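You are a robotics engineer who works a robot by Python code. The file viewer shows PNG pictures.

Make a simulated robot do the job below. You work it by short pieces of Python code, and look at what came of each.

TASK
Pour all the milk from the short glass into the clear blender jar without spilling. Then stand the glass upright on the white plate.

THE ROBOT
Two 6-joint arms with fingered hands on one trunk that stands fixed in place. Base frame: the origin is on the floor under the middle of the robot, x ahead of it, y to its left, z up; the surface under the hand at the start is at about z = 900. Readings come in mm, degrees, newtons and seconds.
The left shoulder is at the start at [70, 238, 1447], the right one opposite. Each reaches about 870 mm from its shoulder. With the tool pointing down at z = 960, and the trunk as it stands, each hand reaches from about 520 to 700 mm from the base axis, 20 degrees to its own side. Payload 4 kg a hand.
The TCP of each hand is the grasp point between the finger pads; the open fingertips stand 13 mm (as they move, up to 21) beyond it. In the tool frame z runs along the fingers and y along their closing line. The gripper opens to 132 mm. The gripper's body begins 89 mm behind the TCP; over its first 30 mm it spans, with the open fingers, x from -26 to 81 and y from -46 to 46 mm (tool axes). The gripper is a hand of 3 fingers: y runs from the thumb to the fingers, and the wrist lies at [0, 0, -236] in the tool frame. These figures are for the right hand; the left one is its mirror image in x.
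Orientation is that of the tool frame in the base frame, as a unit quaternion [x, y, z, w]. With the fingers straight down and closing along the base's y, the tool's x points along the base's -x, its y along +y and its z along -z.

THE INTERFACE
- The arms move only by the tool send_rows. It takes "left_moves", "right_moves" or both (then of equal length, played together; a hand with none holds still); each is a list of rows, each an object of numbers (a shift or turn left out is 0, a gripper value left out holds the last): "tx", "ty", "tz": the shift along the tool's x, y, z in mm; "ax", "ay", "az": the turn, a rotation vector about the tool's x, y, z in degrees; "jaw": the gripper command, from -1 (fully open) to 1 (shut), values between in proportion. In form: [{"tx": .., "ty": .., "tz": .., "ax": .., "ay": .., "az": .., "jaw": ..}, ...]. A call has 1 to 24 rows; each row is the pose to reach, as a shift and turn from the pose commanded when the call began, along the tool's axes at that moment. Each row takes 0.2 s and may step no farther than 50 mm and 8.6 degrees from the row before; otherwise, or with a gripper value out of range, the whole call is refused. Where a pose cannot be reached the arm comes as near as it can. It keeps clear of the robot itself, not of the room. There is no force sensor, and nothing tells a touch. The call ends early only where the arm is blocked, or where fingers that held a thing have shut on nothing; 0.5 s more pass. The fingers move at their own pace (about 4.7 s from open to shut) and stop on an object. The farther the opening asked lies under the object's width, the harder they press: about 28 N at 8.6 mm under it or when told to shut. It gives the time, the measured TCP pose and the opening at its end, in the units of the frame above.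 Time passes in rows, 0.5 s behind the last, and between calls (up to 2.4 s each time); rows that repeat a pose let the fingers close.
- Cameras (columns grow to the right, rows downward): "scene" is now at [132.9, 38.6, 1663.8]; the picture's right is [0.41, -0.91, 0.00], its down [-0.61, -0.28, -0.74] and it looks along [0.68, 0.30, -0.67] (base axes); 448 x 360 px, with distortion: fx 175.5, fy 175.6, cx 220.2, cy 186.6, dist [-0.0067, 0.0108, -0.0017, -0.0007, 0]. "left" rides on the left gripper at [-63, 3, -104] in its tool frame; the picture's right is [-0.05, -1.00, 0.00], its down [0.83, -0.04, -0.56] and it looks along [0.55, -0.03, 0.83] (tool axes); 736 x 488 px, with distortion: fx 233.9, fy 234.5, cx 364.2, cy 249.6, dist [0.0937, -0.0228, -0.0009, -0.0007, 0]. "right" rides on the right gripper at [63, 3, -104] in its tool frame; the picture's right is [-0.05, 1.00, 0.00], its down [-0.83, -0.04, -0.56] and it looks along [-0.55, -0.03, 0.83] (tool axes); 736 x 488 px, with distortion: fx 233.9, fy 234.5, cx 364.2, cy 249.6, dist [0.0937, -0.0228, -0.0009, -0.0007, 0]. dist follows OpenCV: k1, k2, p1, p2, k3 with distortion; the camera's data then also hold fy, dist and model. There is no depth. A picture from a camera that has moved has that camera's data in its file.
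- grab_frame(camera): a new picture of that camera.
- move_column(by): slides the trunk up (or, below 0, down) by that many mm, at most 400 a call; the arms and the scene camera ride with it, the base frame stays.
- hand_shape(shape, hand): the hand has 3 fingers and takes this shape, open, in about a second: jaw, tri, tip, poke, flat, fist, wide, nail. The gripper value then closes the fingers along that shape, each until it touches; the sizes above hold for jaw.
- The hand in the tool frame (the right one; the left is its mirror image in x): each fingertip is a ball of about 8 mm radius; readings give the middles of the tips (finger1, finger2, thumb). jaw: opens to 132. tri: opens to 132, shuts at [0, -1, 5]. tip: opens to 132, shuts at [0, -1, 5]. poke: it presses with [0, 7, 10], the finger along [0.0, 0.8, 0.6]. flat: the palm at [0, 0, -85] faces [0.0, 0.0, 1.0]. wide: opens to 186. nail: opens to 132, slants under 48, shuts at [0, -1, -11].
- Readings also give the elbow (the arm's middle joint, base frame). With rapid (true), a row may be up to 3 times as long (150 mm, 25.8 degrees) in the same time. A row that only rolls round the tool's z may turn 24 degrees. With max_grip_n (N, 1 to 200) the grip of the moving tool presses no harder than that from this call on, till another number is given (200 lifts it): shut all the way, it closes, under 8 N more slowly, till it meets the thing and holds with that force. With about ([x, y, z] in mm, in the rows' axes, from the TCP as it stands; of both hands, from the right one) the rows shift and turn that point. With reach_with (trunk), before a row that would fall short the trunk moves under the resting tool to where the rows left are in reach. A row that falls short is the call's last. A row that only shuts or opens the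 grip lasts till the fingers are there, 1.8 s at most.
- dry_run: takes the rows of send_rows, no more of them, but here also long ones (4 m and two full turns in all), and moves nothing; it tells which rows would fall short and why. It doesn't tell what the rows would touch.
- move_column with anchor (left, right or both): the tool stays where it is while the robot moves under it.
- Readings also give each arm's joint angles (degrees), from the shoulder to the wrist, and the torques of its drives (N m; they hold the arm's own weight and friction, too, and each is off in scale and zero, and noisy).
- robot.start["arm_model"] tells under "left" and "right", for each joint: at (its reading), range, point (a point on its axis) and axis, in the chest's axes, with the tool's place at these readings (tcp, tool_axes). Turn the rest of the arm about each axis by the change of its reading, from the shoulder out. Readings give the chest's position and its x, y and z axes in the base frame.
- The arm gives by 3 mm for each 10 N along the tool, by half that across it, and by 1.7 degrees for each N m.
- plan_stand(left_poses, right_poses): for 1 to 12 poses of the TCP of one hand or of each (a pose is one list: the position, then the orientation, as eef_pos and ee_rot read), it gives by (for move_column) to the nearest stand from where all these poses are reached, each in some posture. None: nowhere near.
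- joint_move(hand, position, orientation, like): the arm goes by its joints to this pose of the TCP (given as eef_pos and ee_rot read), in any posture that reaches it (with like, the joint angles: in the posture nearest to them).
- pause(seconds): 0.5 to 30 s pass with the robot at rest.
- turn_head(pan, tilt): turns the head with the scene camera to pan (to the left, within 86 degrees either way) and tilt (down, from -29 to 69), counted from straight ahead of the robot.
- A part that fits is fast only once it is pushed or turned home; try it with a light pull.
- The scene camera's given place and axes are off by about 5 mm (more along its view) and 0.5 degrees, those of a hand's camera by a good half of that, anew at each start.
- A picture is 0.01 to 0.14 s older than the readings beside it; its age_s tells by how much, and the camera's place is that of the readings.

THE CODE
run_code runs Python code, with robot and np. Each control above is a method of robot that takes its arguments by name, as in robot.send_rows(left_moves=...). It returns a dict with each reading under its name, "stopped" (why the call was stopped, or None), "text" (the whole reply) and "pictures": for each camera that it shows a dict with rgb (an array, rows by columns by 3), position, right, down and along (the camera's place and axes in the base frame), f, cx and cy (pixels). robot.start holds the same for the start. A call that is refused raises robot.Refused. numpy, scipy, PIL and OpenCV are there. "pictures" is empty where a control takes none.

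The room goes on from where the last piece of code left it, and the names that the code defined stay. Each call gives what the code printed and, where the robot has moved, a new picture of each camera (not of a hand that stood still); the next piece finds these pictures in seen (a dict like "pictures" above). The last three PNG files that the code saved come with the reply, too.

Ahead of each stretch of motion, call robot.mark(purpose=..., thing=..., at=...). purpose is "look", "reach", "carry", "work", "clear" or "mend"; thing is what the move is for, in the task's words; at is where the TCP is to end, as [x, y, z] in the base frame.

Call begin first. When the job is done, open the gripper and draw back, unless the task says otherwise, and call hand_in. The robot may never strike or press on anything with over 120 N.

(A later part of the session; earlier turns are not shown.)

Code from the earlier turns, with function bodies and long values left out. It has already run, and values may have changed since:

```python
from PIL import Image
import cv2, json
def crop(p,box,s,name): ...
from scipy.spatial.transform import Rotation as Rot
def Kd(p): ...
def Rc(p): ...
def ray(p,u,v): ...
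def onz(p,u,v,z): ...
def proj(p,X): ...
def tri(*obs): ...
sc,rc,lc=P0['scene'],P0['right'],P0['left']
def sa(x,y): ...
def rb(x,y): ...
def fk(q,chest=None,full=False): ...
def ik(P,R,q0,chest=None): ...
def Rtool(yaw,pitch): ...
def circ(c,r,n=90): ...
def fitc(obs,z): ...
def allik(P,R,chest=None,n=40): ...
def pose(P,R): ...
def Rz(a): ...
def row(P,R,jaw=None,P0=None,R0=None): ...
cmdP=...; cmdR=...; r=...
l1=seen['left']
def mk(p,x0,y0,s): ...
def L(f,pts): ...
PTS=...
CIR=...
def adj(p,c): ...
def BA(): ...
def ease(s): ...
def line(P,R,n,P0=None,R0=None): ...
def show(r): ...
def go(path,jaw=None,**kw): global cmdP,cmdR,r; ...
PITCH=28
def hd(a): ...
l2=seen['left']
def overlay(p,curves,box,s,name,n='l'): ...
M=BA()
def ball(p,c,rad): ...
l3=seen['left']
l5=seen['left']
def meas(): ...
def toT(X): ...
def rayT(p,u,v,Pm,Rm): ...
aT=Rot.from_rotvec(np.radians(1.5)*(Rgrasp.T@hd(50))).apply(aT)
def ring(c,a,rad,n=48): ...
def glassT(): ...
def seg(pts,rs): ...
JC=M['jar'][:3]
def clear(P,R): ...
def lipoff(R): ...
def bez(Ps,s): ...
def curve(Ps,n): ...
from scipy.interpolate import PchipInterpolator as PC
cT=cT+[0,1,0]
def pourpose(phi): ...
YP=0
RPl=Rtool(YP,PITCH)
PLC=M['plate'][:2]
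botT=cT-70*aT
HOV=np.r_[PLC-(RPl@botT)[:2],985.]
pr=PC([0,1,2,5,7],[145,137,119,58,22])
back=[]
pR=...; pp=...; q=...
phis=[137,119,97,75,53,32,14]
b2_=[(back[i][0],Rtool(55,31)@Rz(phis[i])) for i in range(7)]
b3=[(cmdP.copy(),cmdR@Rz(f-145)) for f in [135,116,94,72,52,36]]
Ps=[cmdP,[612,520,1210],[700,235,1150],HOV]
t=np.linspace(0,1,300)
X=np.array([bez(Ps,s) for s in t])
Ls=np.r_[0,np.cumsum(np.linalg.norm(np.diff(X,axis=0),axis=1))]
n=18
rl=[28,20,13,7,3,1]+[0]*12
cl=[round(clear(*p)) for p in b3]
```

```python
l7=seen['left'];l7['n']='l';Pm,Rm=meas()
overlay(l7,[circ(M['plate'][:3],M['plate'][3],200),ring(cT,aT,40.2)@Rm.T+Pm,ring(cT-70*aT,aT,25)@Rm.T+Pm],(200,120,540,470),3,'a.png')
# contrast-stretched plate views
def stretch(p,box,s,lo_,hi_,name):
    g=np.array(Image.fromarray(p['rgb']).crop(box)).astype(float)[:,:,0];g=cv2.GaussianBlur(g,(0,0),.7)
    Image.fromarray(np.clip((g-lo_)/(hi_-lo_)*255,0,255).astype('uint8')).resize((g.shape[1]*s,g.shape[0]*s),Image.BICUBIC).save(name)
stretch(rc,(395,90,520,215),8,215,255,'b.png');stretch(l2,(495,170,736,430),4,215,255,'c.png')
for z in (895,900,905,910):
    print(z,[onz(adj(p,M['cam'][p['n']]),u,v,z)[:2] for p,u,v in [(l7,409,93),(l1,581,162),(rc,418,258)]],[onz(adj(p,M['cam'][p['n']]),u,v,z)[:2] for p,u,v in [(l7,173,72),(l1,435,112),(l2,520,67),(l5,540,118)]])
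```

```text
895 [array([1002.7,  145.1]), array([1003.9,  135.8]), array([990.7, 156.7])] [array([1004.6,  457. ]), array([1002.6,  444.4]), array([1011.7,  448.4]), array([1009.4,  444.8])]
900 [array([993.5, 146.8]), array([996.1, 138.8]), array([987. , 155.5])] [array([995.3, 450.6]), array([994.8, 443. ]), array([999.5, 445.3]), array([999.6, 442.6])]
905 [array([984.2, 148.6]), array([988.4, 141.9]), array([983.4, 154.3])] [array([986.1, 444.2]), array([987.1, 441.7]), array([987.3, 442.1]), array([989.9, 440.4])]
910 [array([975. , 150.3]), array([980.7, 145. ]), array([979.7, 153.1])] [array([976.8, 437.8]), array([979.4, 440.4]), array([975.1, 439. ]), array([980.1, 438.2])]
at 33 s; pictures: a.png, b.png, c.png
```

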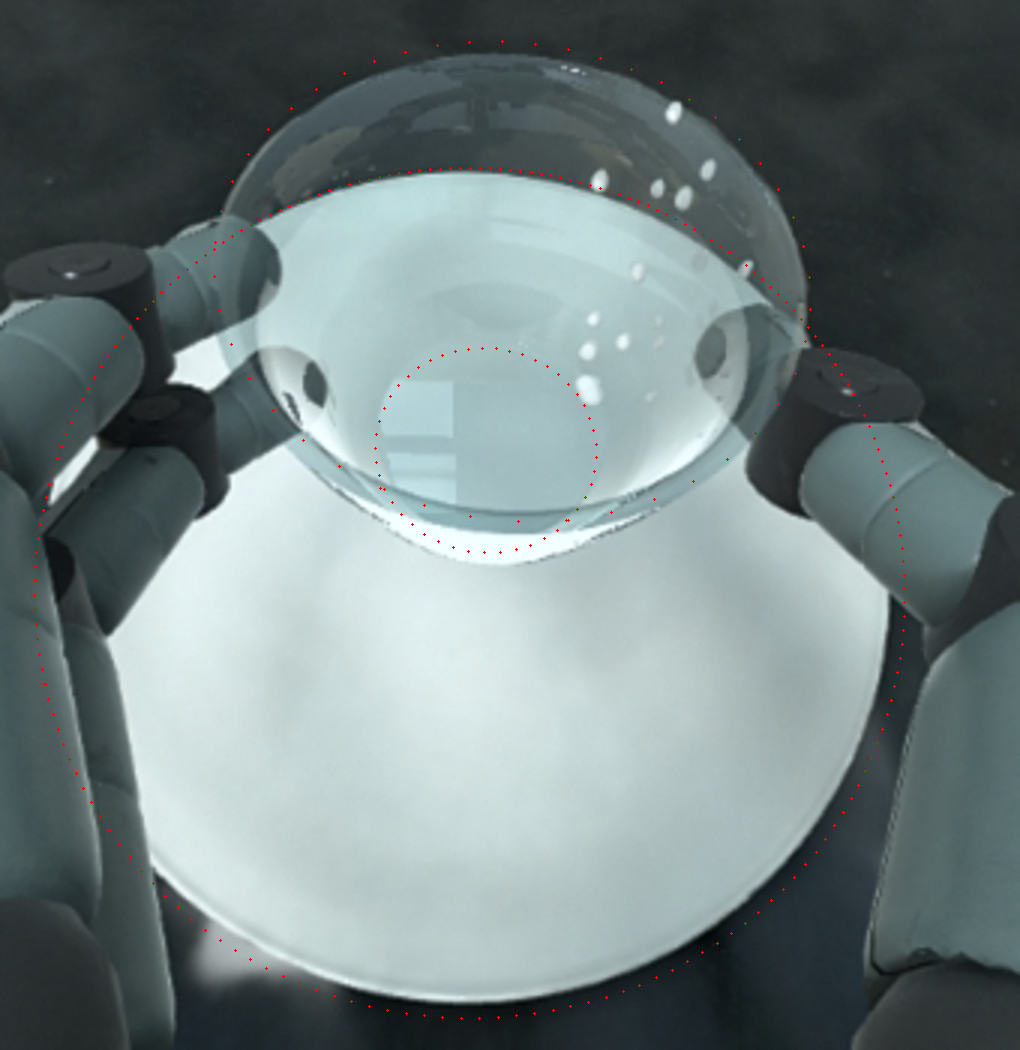

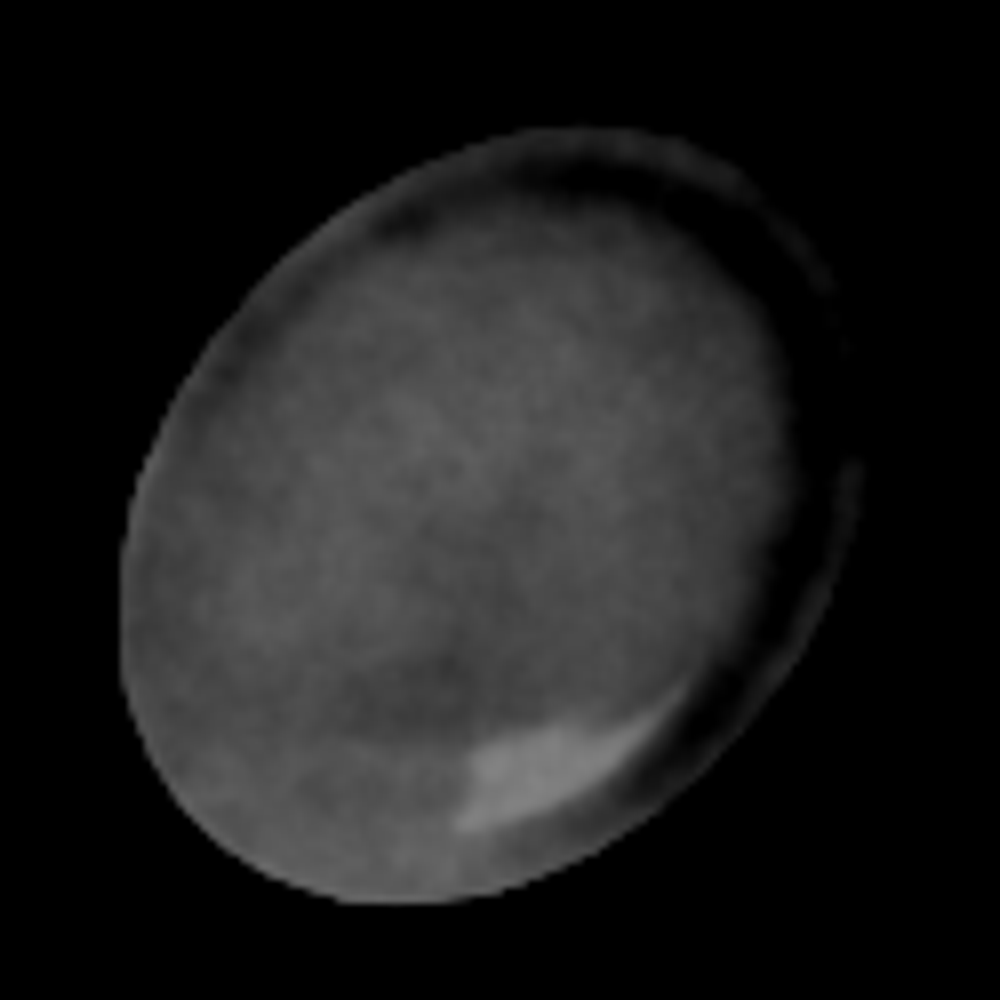

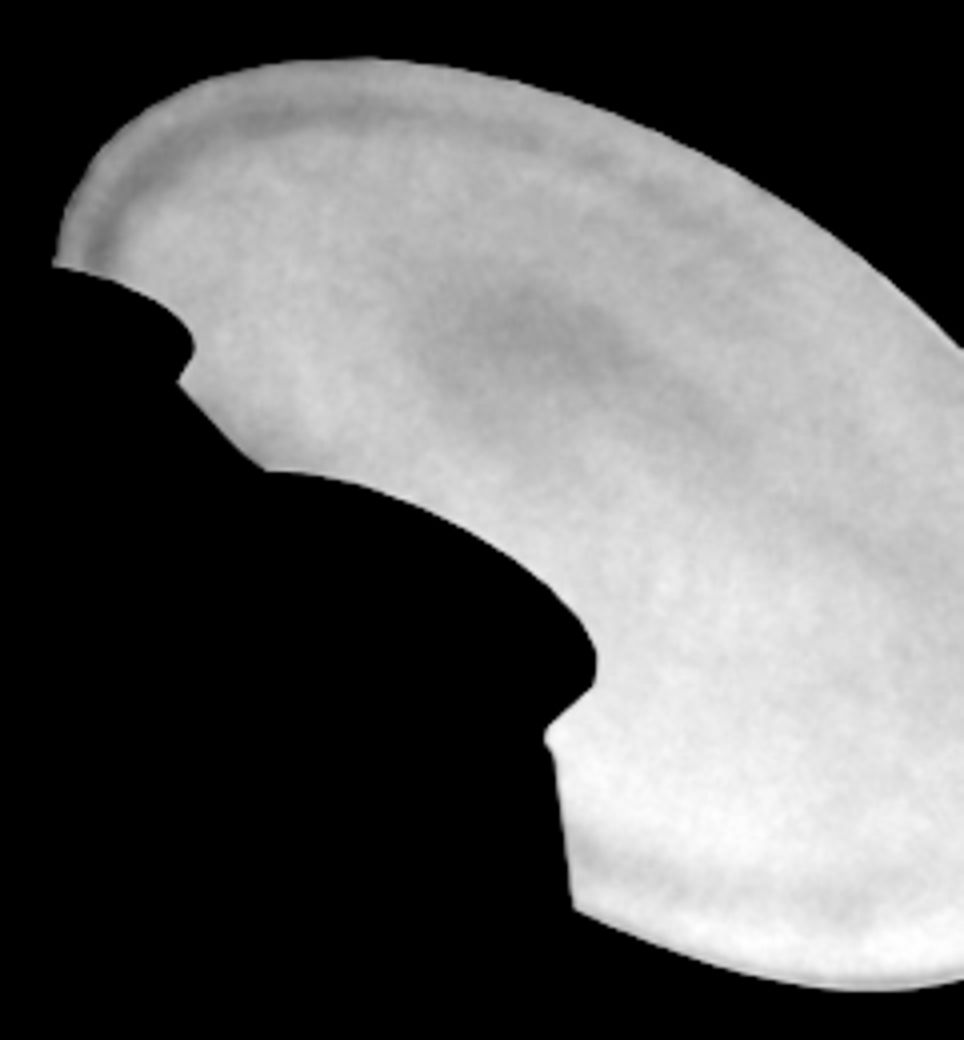

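```python
a7=mk(l7,200,120,3)
CIR['plate'][0].extend(L(a7,[(470,172),(330,192),(620,194),(740,255),(888,620),(850,775),(740,905),(600,983),(470,1003),(300,968),(160,875)]))
PTS['w1']=[(l7,409,93),(l1,581,162),(rc,418,258)];PTS['w2']=[(l7,173,72),(l1,435,112),(l2,520,67),(l5,540,118)]
PTS['bc_fr'].append((l5,292,449));PTS['bc_fl'].extend([(l5,151,194),(l3,80,129)]);PTS['bc_br'].append((l3,516,220))
Mold=M;M=BA()
```

```text
cams [0.26, 1.12, -6.96, 0.72, 0.09, -0.13, -0.06, 1.13, -0.13, -0.07, 0.08, -0.18, 0.6, -1.54, 2.83, 0.09, -0.11, -0.48] rms 0.8546957762995384
blade [604.8 584.1 958.7] [1.9 2.9 3.9]
avoc [651.  501.5 951.4] [2.2 2.6 3.2]
bc_br [694.7 343.  918.4] [2.4 1.4 3.2]
bc_bl [690.7 605.7 923.2] [3.5 5.6 4.7]
bc_fr [474.4 333.  913.2] [1.2 1.3 5.8]
bc_fl [475.  622.9 916.2] [1.7 2.8 3.2]
spoonend [493.8 394.4 921.6] [1.2 1.7 4.4]
knob [498.4 116.  937.2] [1.8 1.9 4.8]
w1 [978.3 150.  910.3] [6.1 2.  4.5]
w2 [983.6 441.7 907.7] [4.9 2.7 3.2]
milk [578.5 385.6 960.4  33.4] [0.9 1.3 2.4 0.3]
rim [578.5 385.6 986.5  40.3] [0.9 1.3 2.3 0.3]
bot [578.5 385.6 932.7  31.3] [1.  1.3 4.5 1.4]
kiwi [561.6 478.4 962.2  42.5] [1.2 1.8 2.7 0.6]
honey [669.1 393.9 958.7  47.1] [1.6 1.5 2.6 0.6]
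plate [717.7 207.7 923.7  99.4] [1.2 1.  2.4 0.6]
jar [ 605.2  583.8 1092.3   62.5] [1.6 2.4 2.4 0.7]
jarbase [604.8 584.  951.3  47.3] [1.5 2.4 2.6 1. ]
at 33 s; pictures: none, as the robot has not moved
```

```python
SET=np.array([714.5,208,952.5])
robot.mark(purpose='carry',thing='short glass onto the white plate',at=SET.tolist())
go([(HOV+(SET-HOV)*s,RPl) for s in (.12,.38,.6,.76,.87,.95,1)]);
l8=robot.grab_frame(camera='left')['pictures']['left'];l8['n']='l'
Image.fromarray(np.hstack([l7['rgb'][120:340,250:490],l8['rgb'][120:340,250:490]])).resize((1440,660),Image.BICUBIC).save('a.png')
```

```text
stopped None clock 34.6
left_eef_pos [715.4, 207.4, 953.3]
left_gripper_width 65.6
left_fingertips [[-11.8, 44.1, 5.3], [11.8, 37.5, 5.1], [-0.6, -41.6, 4.4]]
left_joint angles [18.1, -3.5, 0.0, 61.3, -8.1, -17.0, 95.4]
left_joint torques [16.26, 0.39, -0.31, 7.73, 0.01, 0.66, -0.03]
chest position [5.4, 0.7, 1447.7]
err [ 0.9 -0.6  0.8] [-0.2 -0.3 -0.1]
at 35 s; pictures: scene, left, a.png
```

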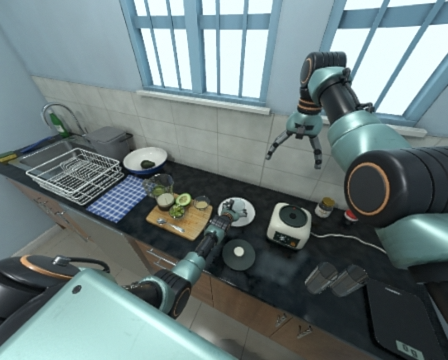

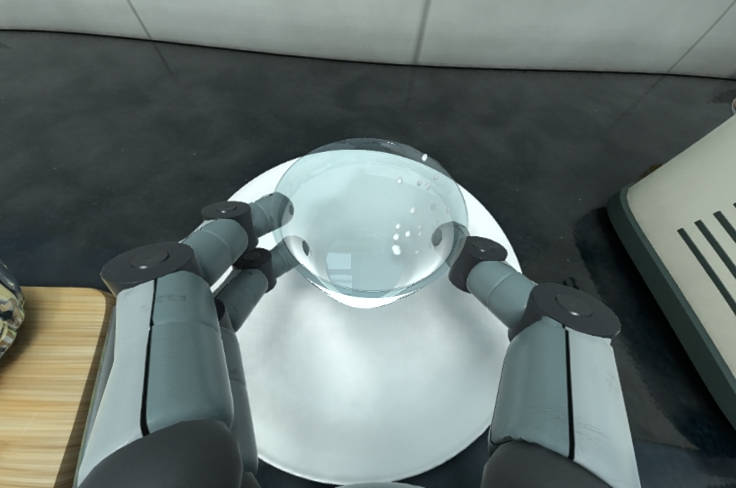

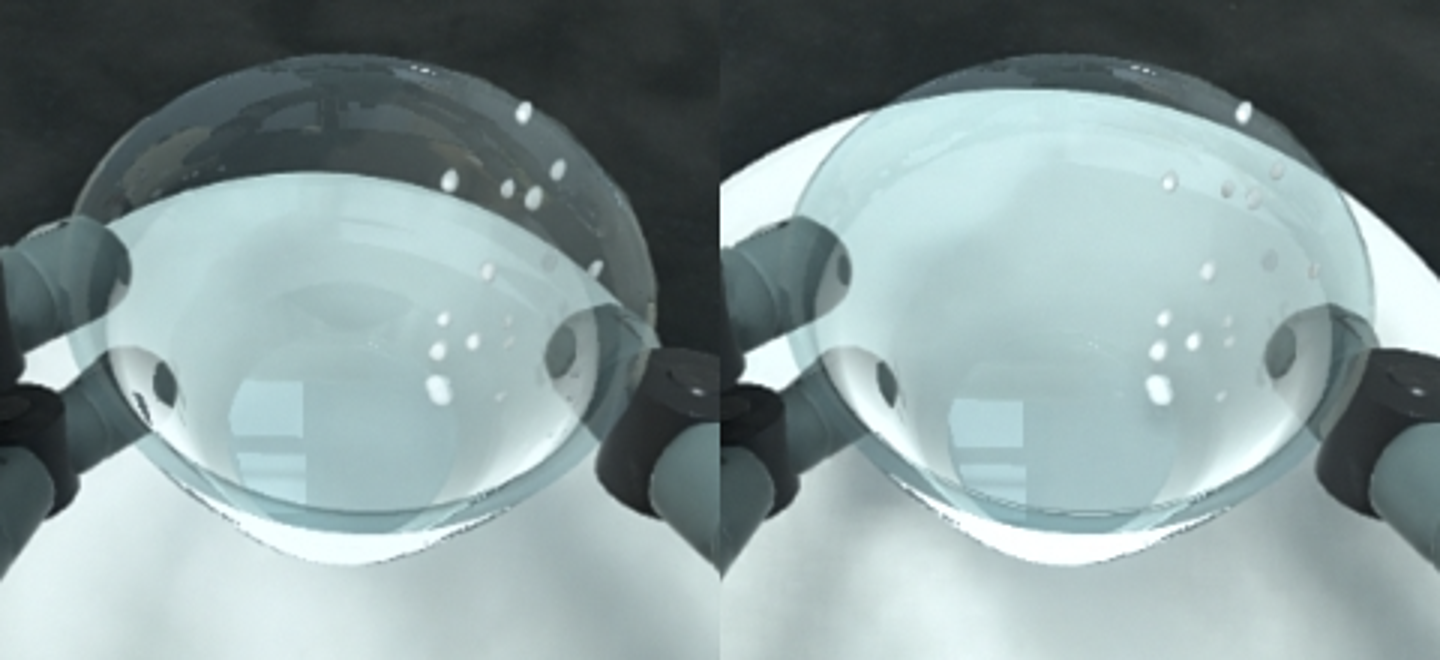

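```python
SET=SET-[0,0,5]
robot.mark(purpose='carry',thing='short glass onto the white plate',at=SET.tolist())
go(line(SET,RPl,3));
l9=robot.grab_frame(camera='left')['pictures']['left'];l9['n']='l'
Image.fromarray(np.hstack([l8['rgb'][120:340,250:490],l9['rgb'][120:340,250:490]])).resize((1440,660),Image.BICUBIC).save('a.png')
```

```text
stopped None clock 35.6
left_eef_pos [715.5, 206.9, 951.5]
left_gripper_width 65.8
left_fingertips [[-11.8, 44.1, 5.3], [11.8, 37.5, 5.1], [-0.6, -41.6, 4.4]]
left_joint angles [18.4, -3.4, 0.0, 60.0, -8.8, -15.9, 96.0]
left_joint torques [12.23, -0.64, -0.41, 4.3, 0.11, -0.13, 0.07]
chest position [4.5, 0.6, 1448.5]
err [ 1.  -1.1  4. ] [ 0.  -0.5  0. ]
at 36 s; pictures: scene, a.png
```

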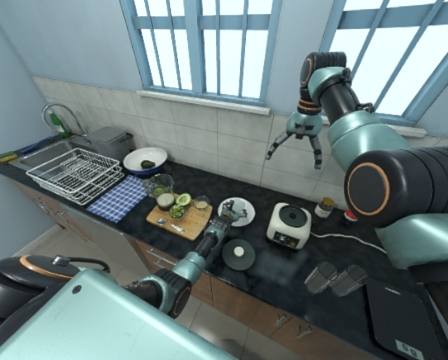

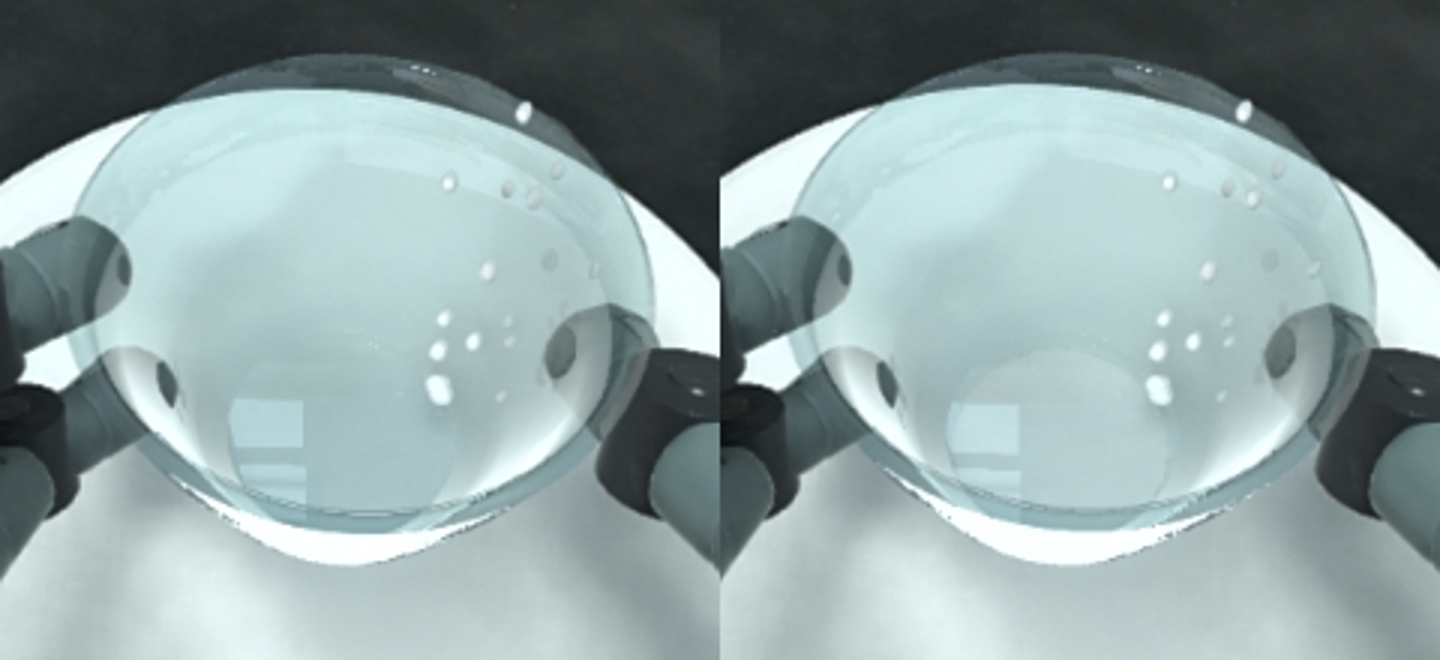

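```python
OUT=np.array([590,275,1110.])
robot.mark(purpose='clear',thing='short glass on the white plate',at=OUT.tolist())
go([(SET,RPl)],jaw=-1)
assert r['left_gripper_width']>98
go([(P,RPl) for P,s in curve([SET,SET+[-60,0,40],[620,235,1050],OUT],9)],jaw=-1);
```

```text
stopped None clock 37.2
left_eef_pos [713.9, 206.6, 948.6]
left_gripper_width 131.9
left_fingertips [[-11.6, 74.6, 5.1], [12.1, 73.9, 5.0], [0.0, -75.9, 4.2]]
left_joint angles [18.4, -3.4, 0.0, 59.8, -8.6, -15.9, 96.0]
left_joint torques [14.7, -0.29, 0.14, 7.1, 0.08, 0.45, -0.07]
chest position [4.6, 0.5, 1448.0]
err [-0.6 -1.4  1.1] [-0.2 -0.2 -0.3]
stopped None clock 39.4
left_eef_pos [590.7, 274.9, 1110.5]
left_gripper_width 131.9
left_fingertips [[-11.6, 74.6, 5.1], [12.1, 73.9, 5.0], [0.0, -75.9, 4.2]]
left_joint angles [-4.3, 10.2, 0.0, 116.9, 5.4, -50.1, 96.0]
left_joint torques [8.36, 3.07, -0.21, 6.92, 0.0, 0.55, 0.03]
chest position [3.8, 1.6, 1447.0]
err [ 0.7 -0.1  0.5] [-0.3 -0.3 -0.2]
at 39 s; pictures: scene, left
```

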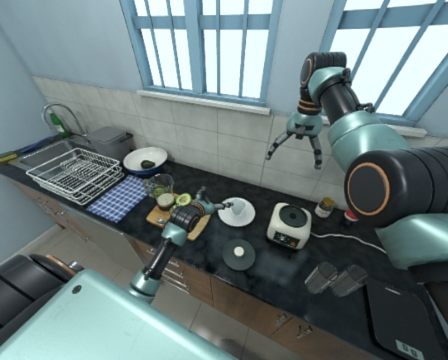

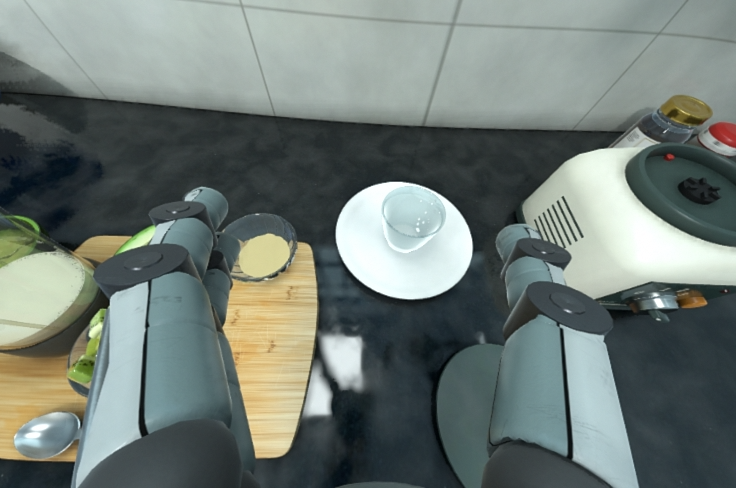

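```python
rr_=robot.grab_frame(camera='right')['pictures']['right']
Image.fromarray(np.vstack([rc['rgb'][0:220,390:736],rr_['rgb'][0:220,390:736]])).resize((1038,1320),Image.BICUBIC).save('a.png')
Image.fromarray(np.hstack([sc['rgb'][160:250,120:220],seen['scene']['rgb'][160:250,120:220]])).resize((1400,630),Image.BICUBIC).save('b.png')
```

```text
at 39 s; pictures: a.png, b.png
```

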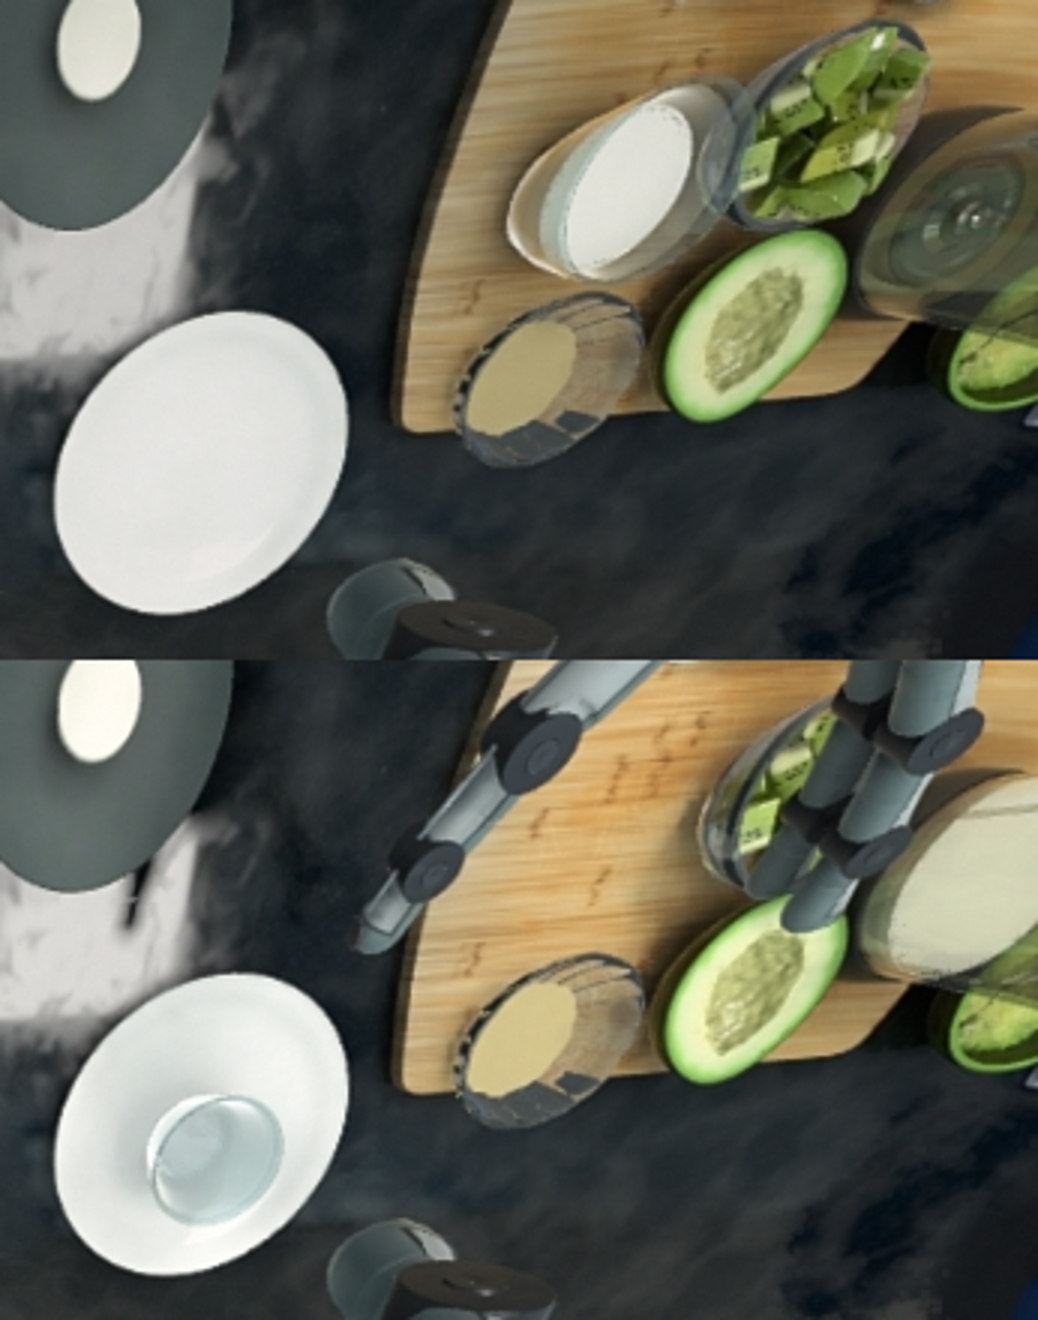

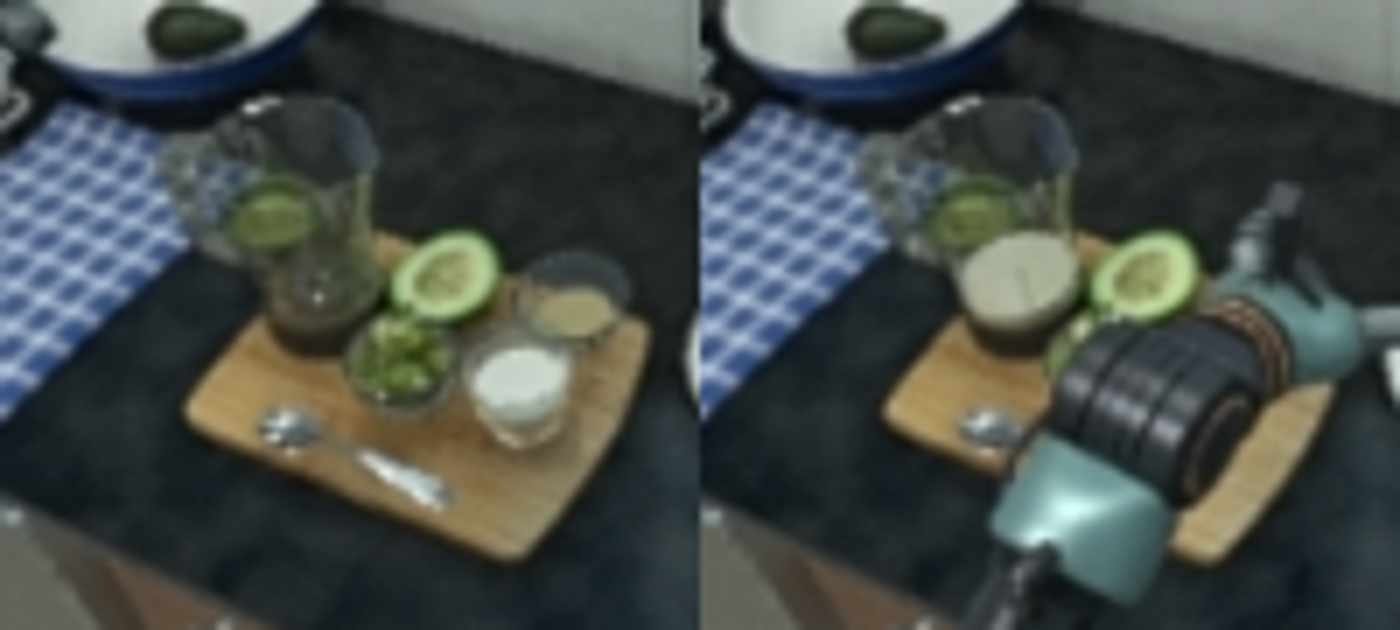

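Request:
hand_in()

```text
Handed in.
```

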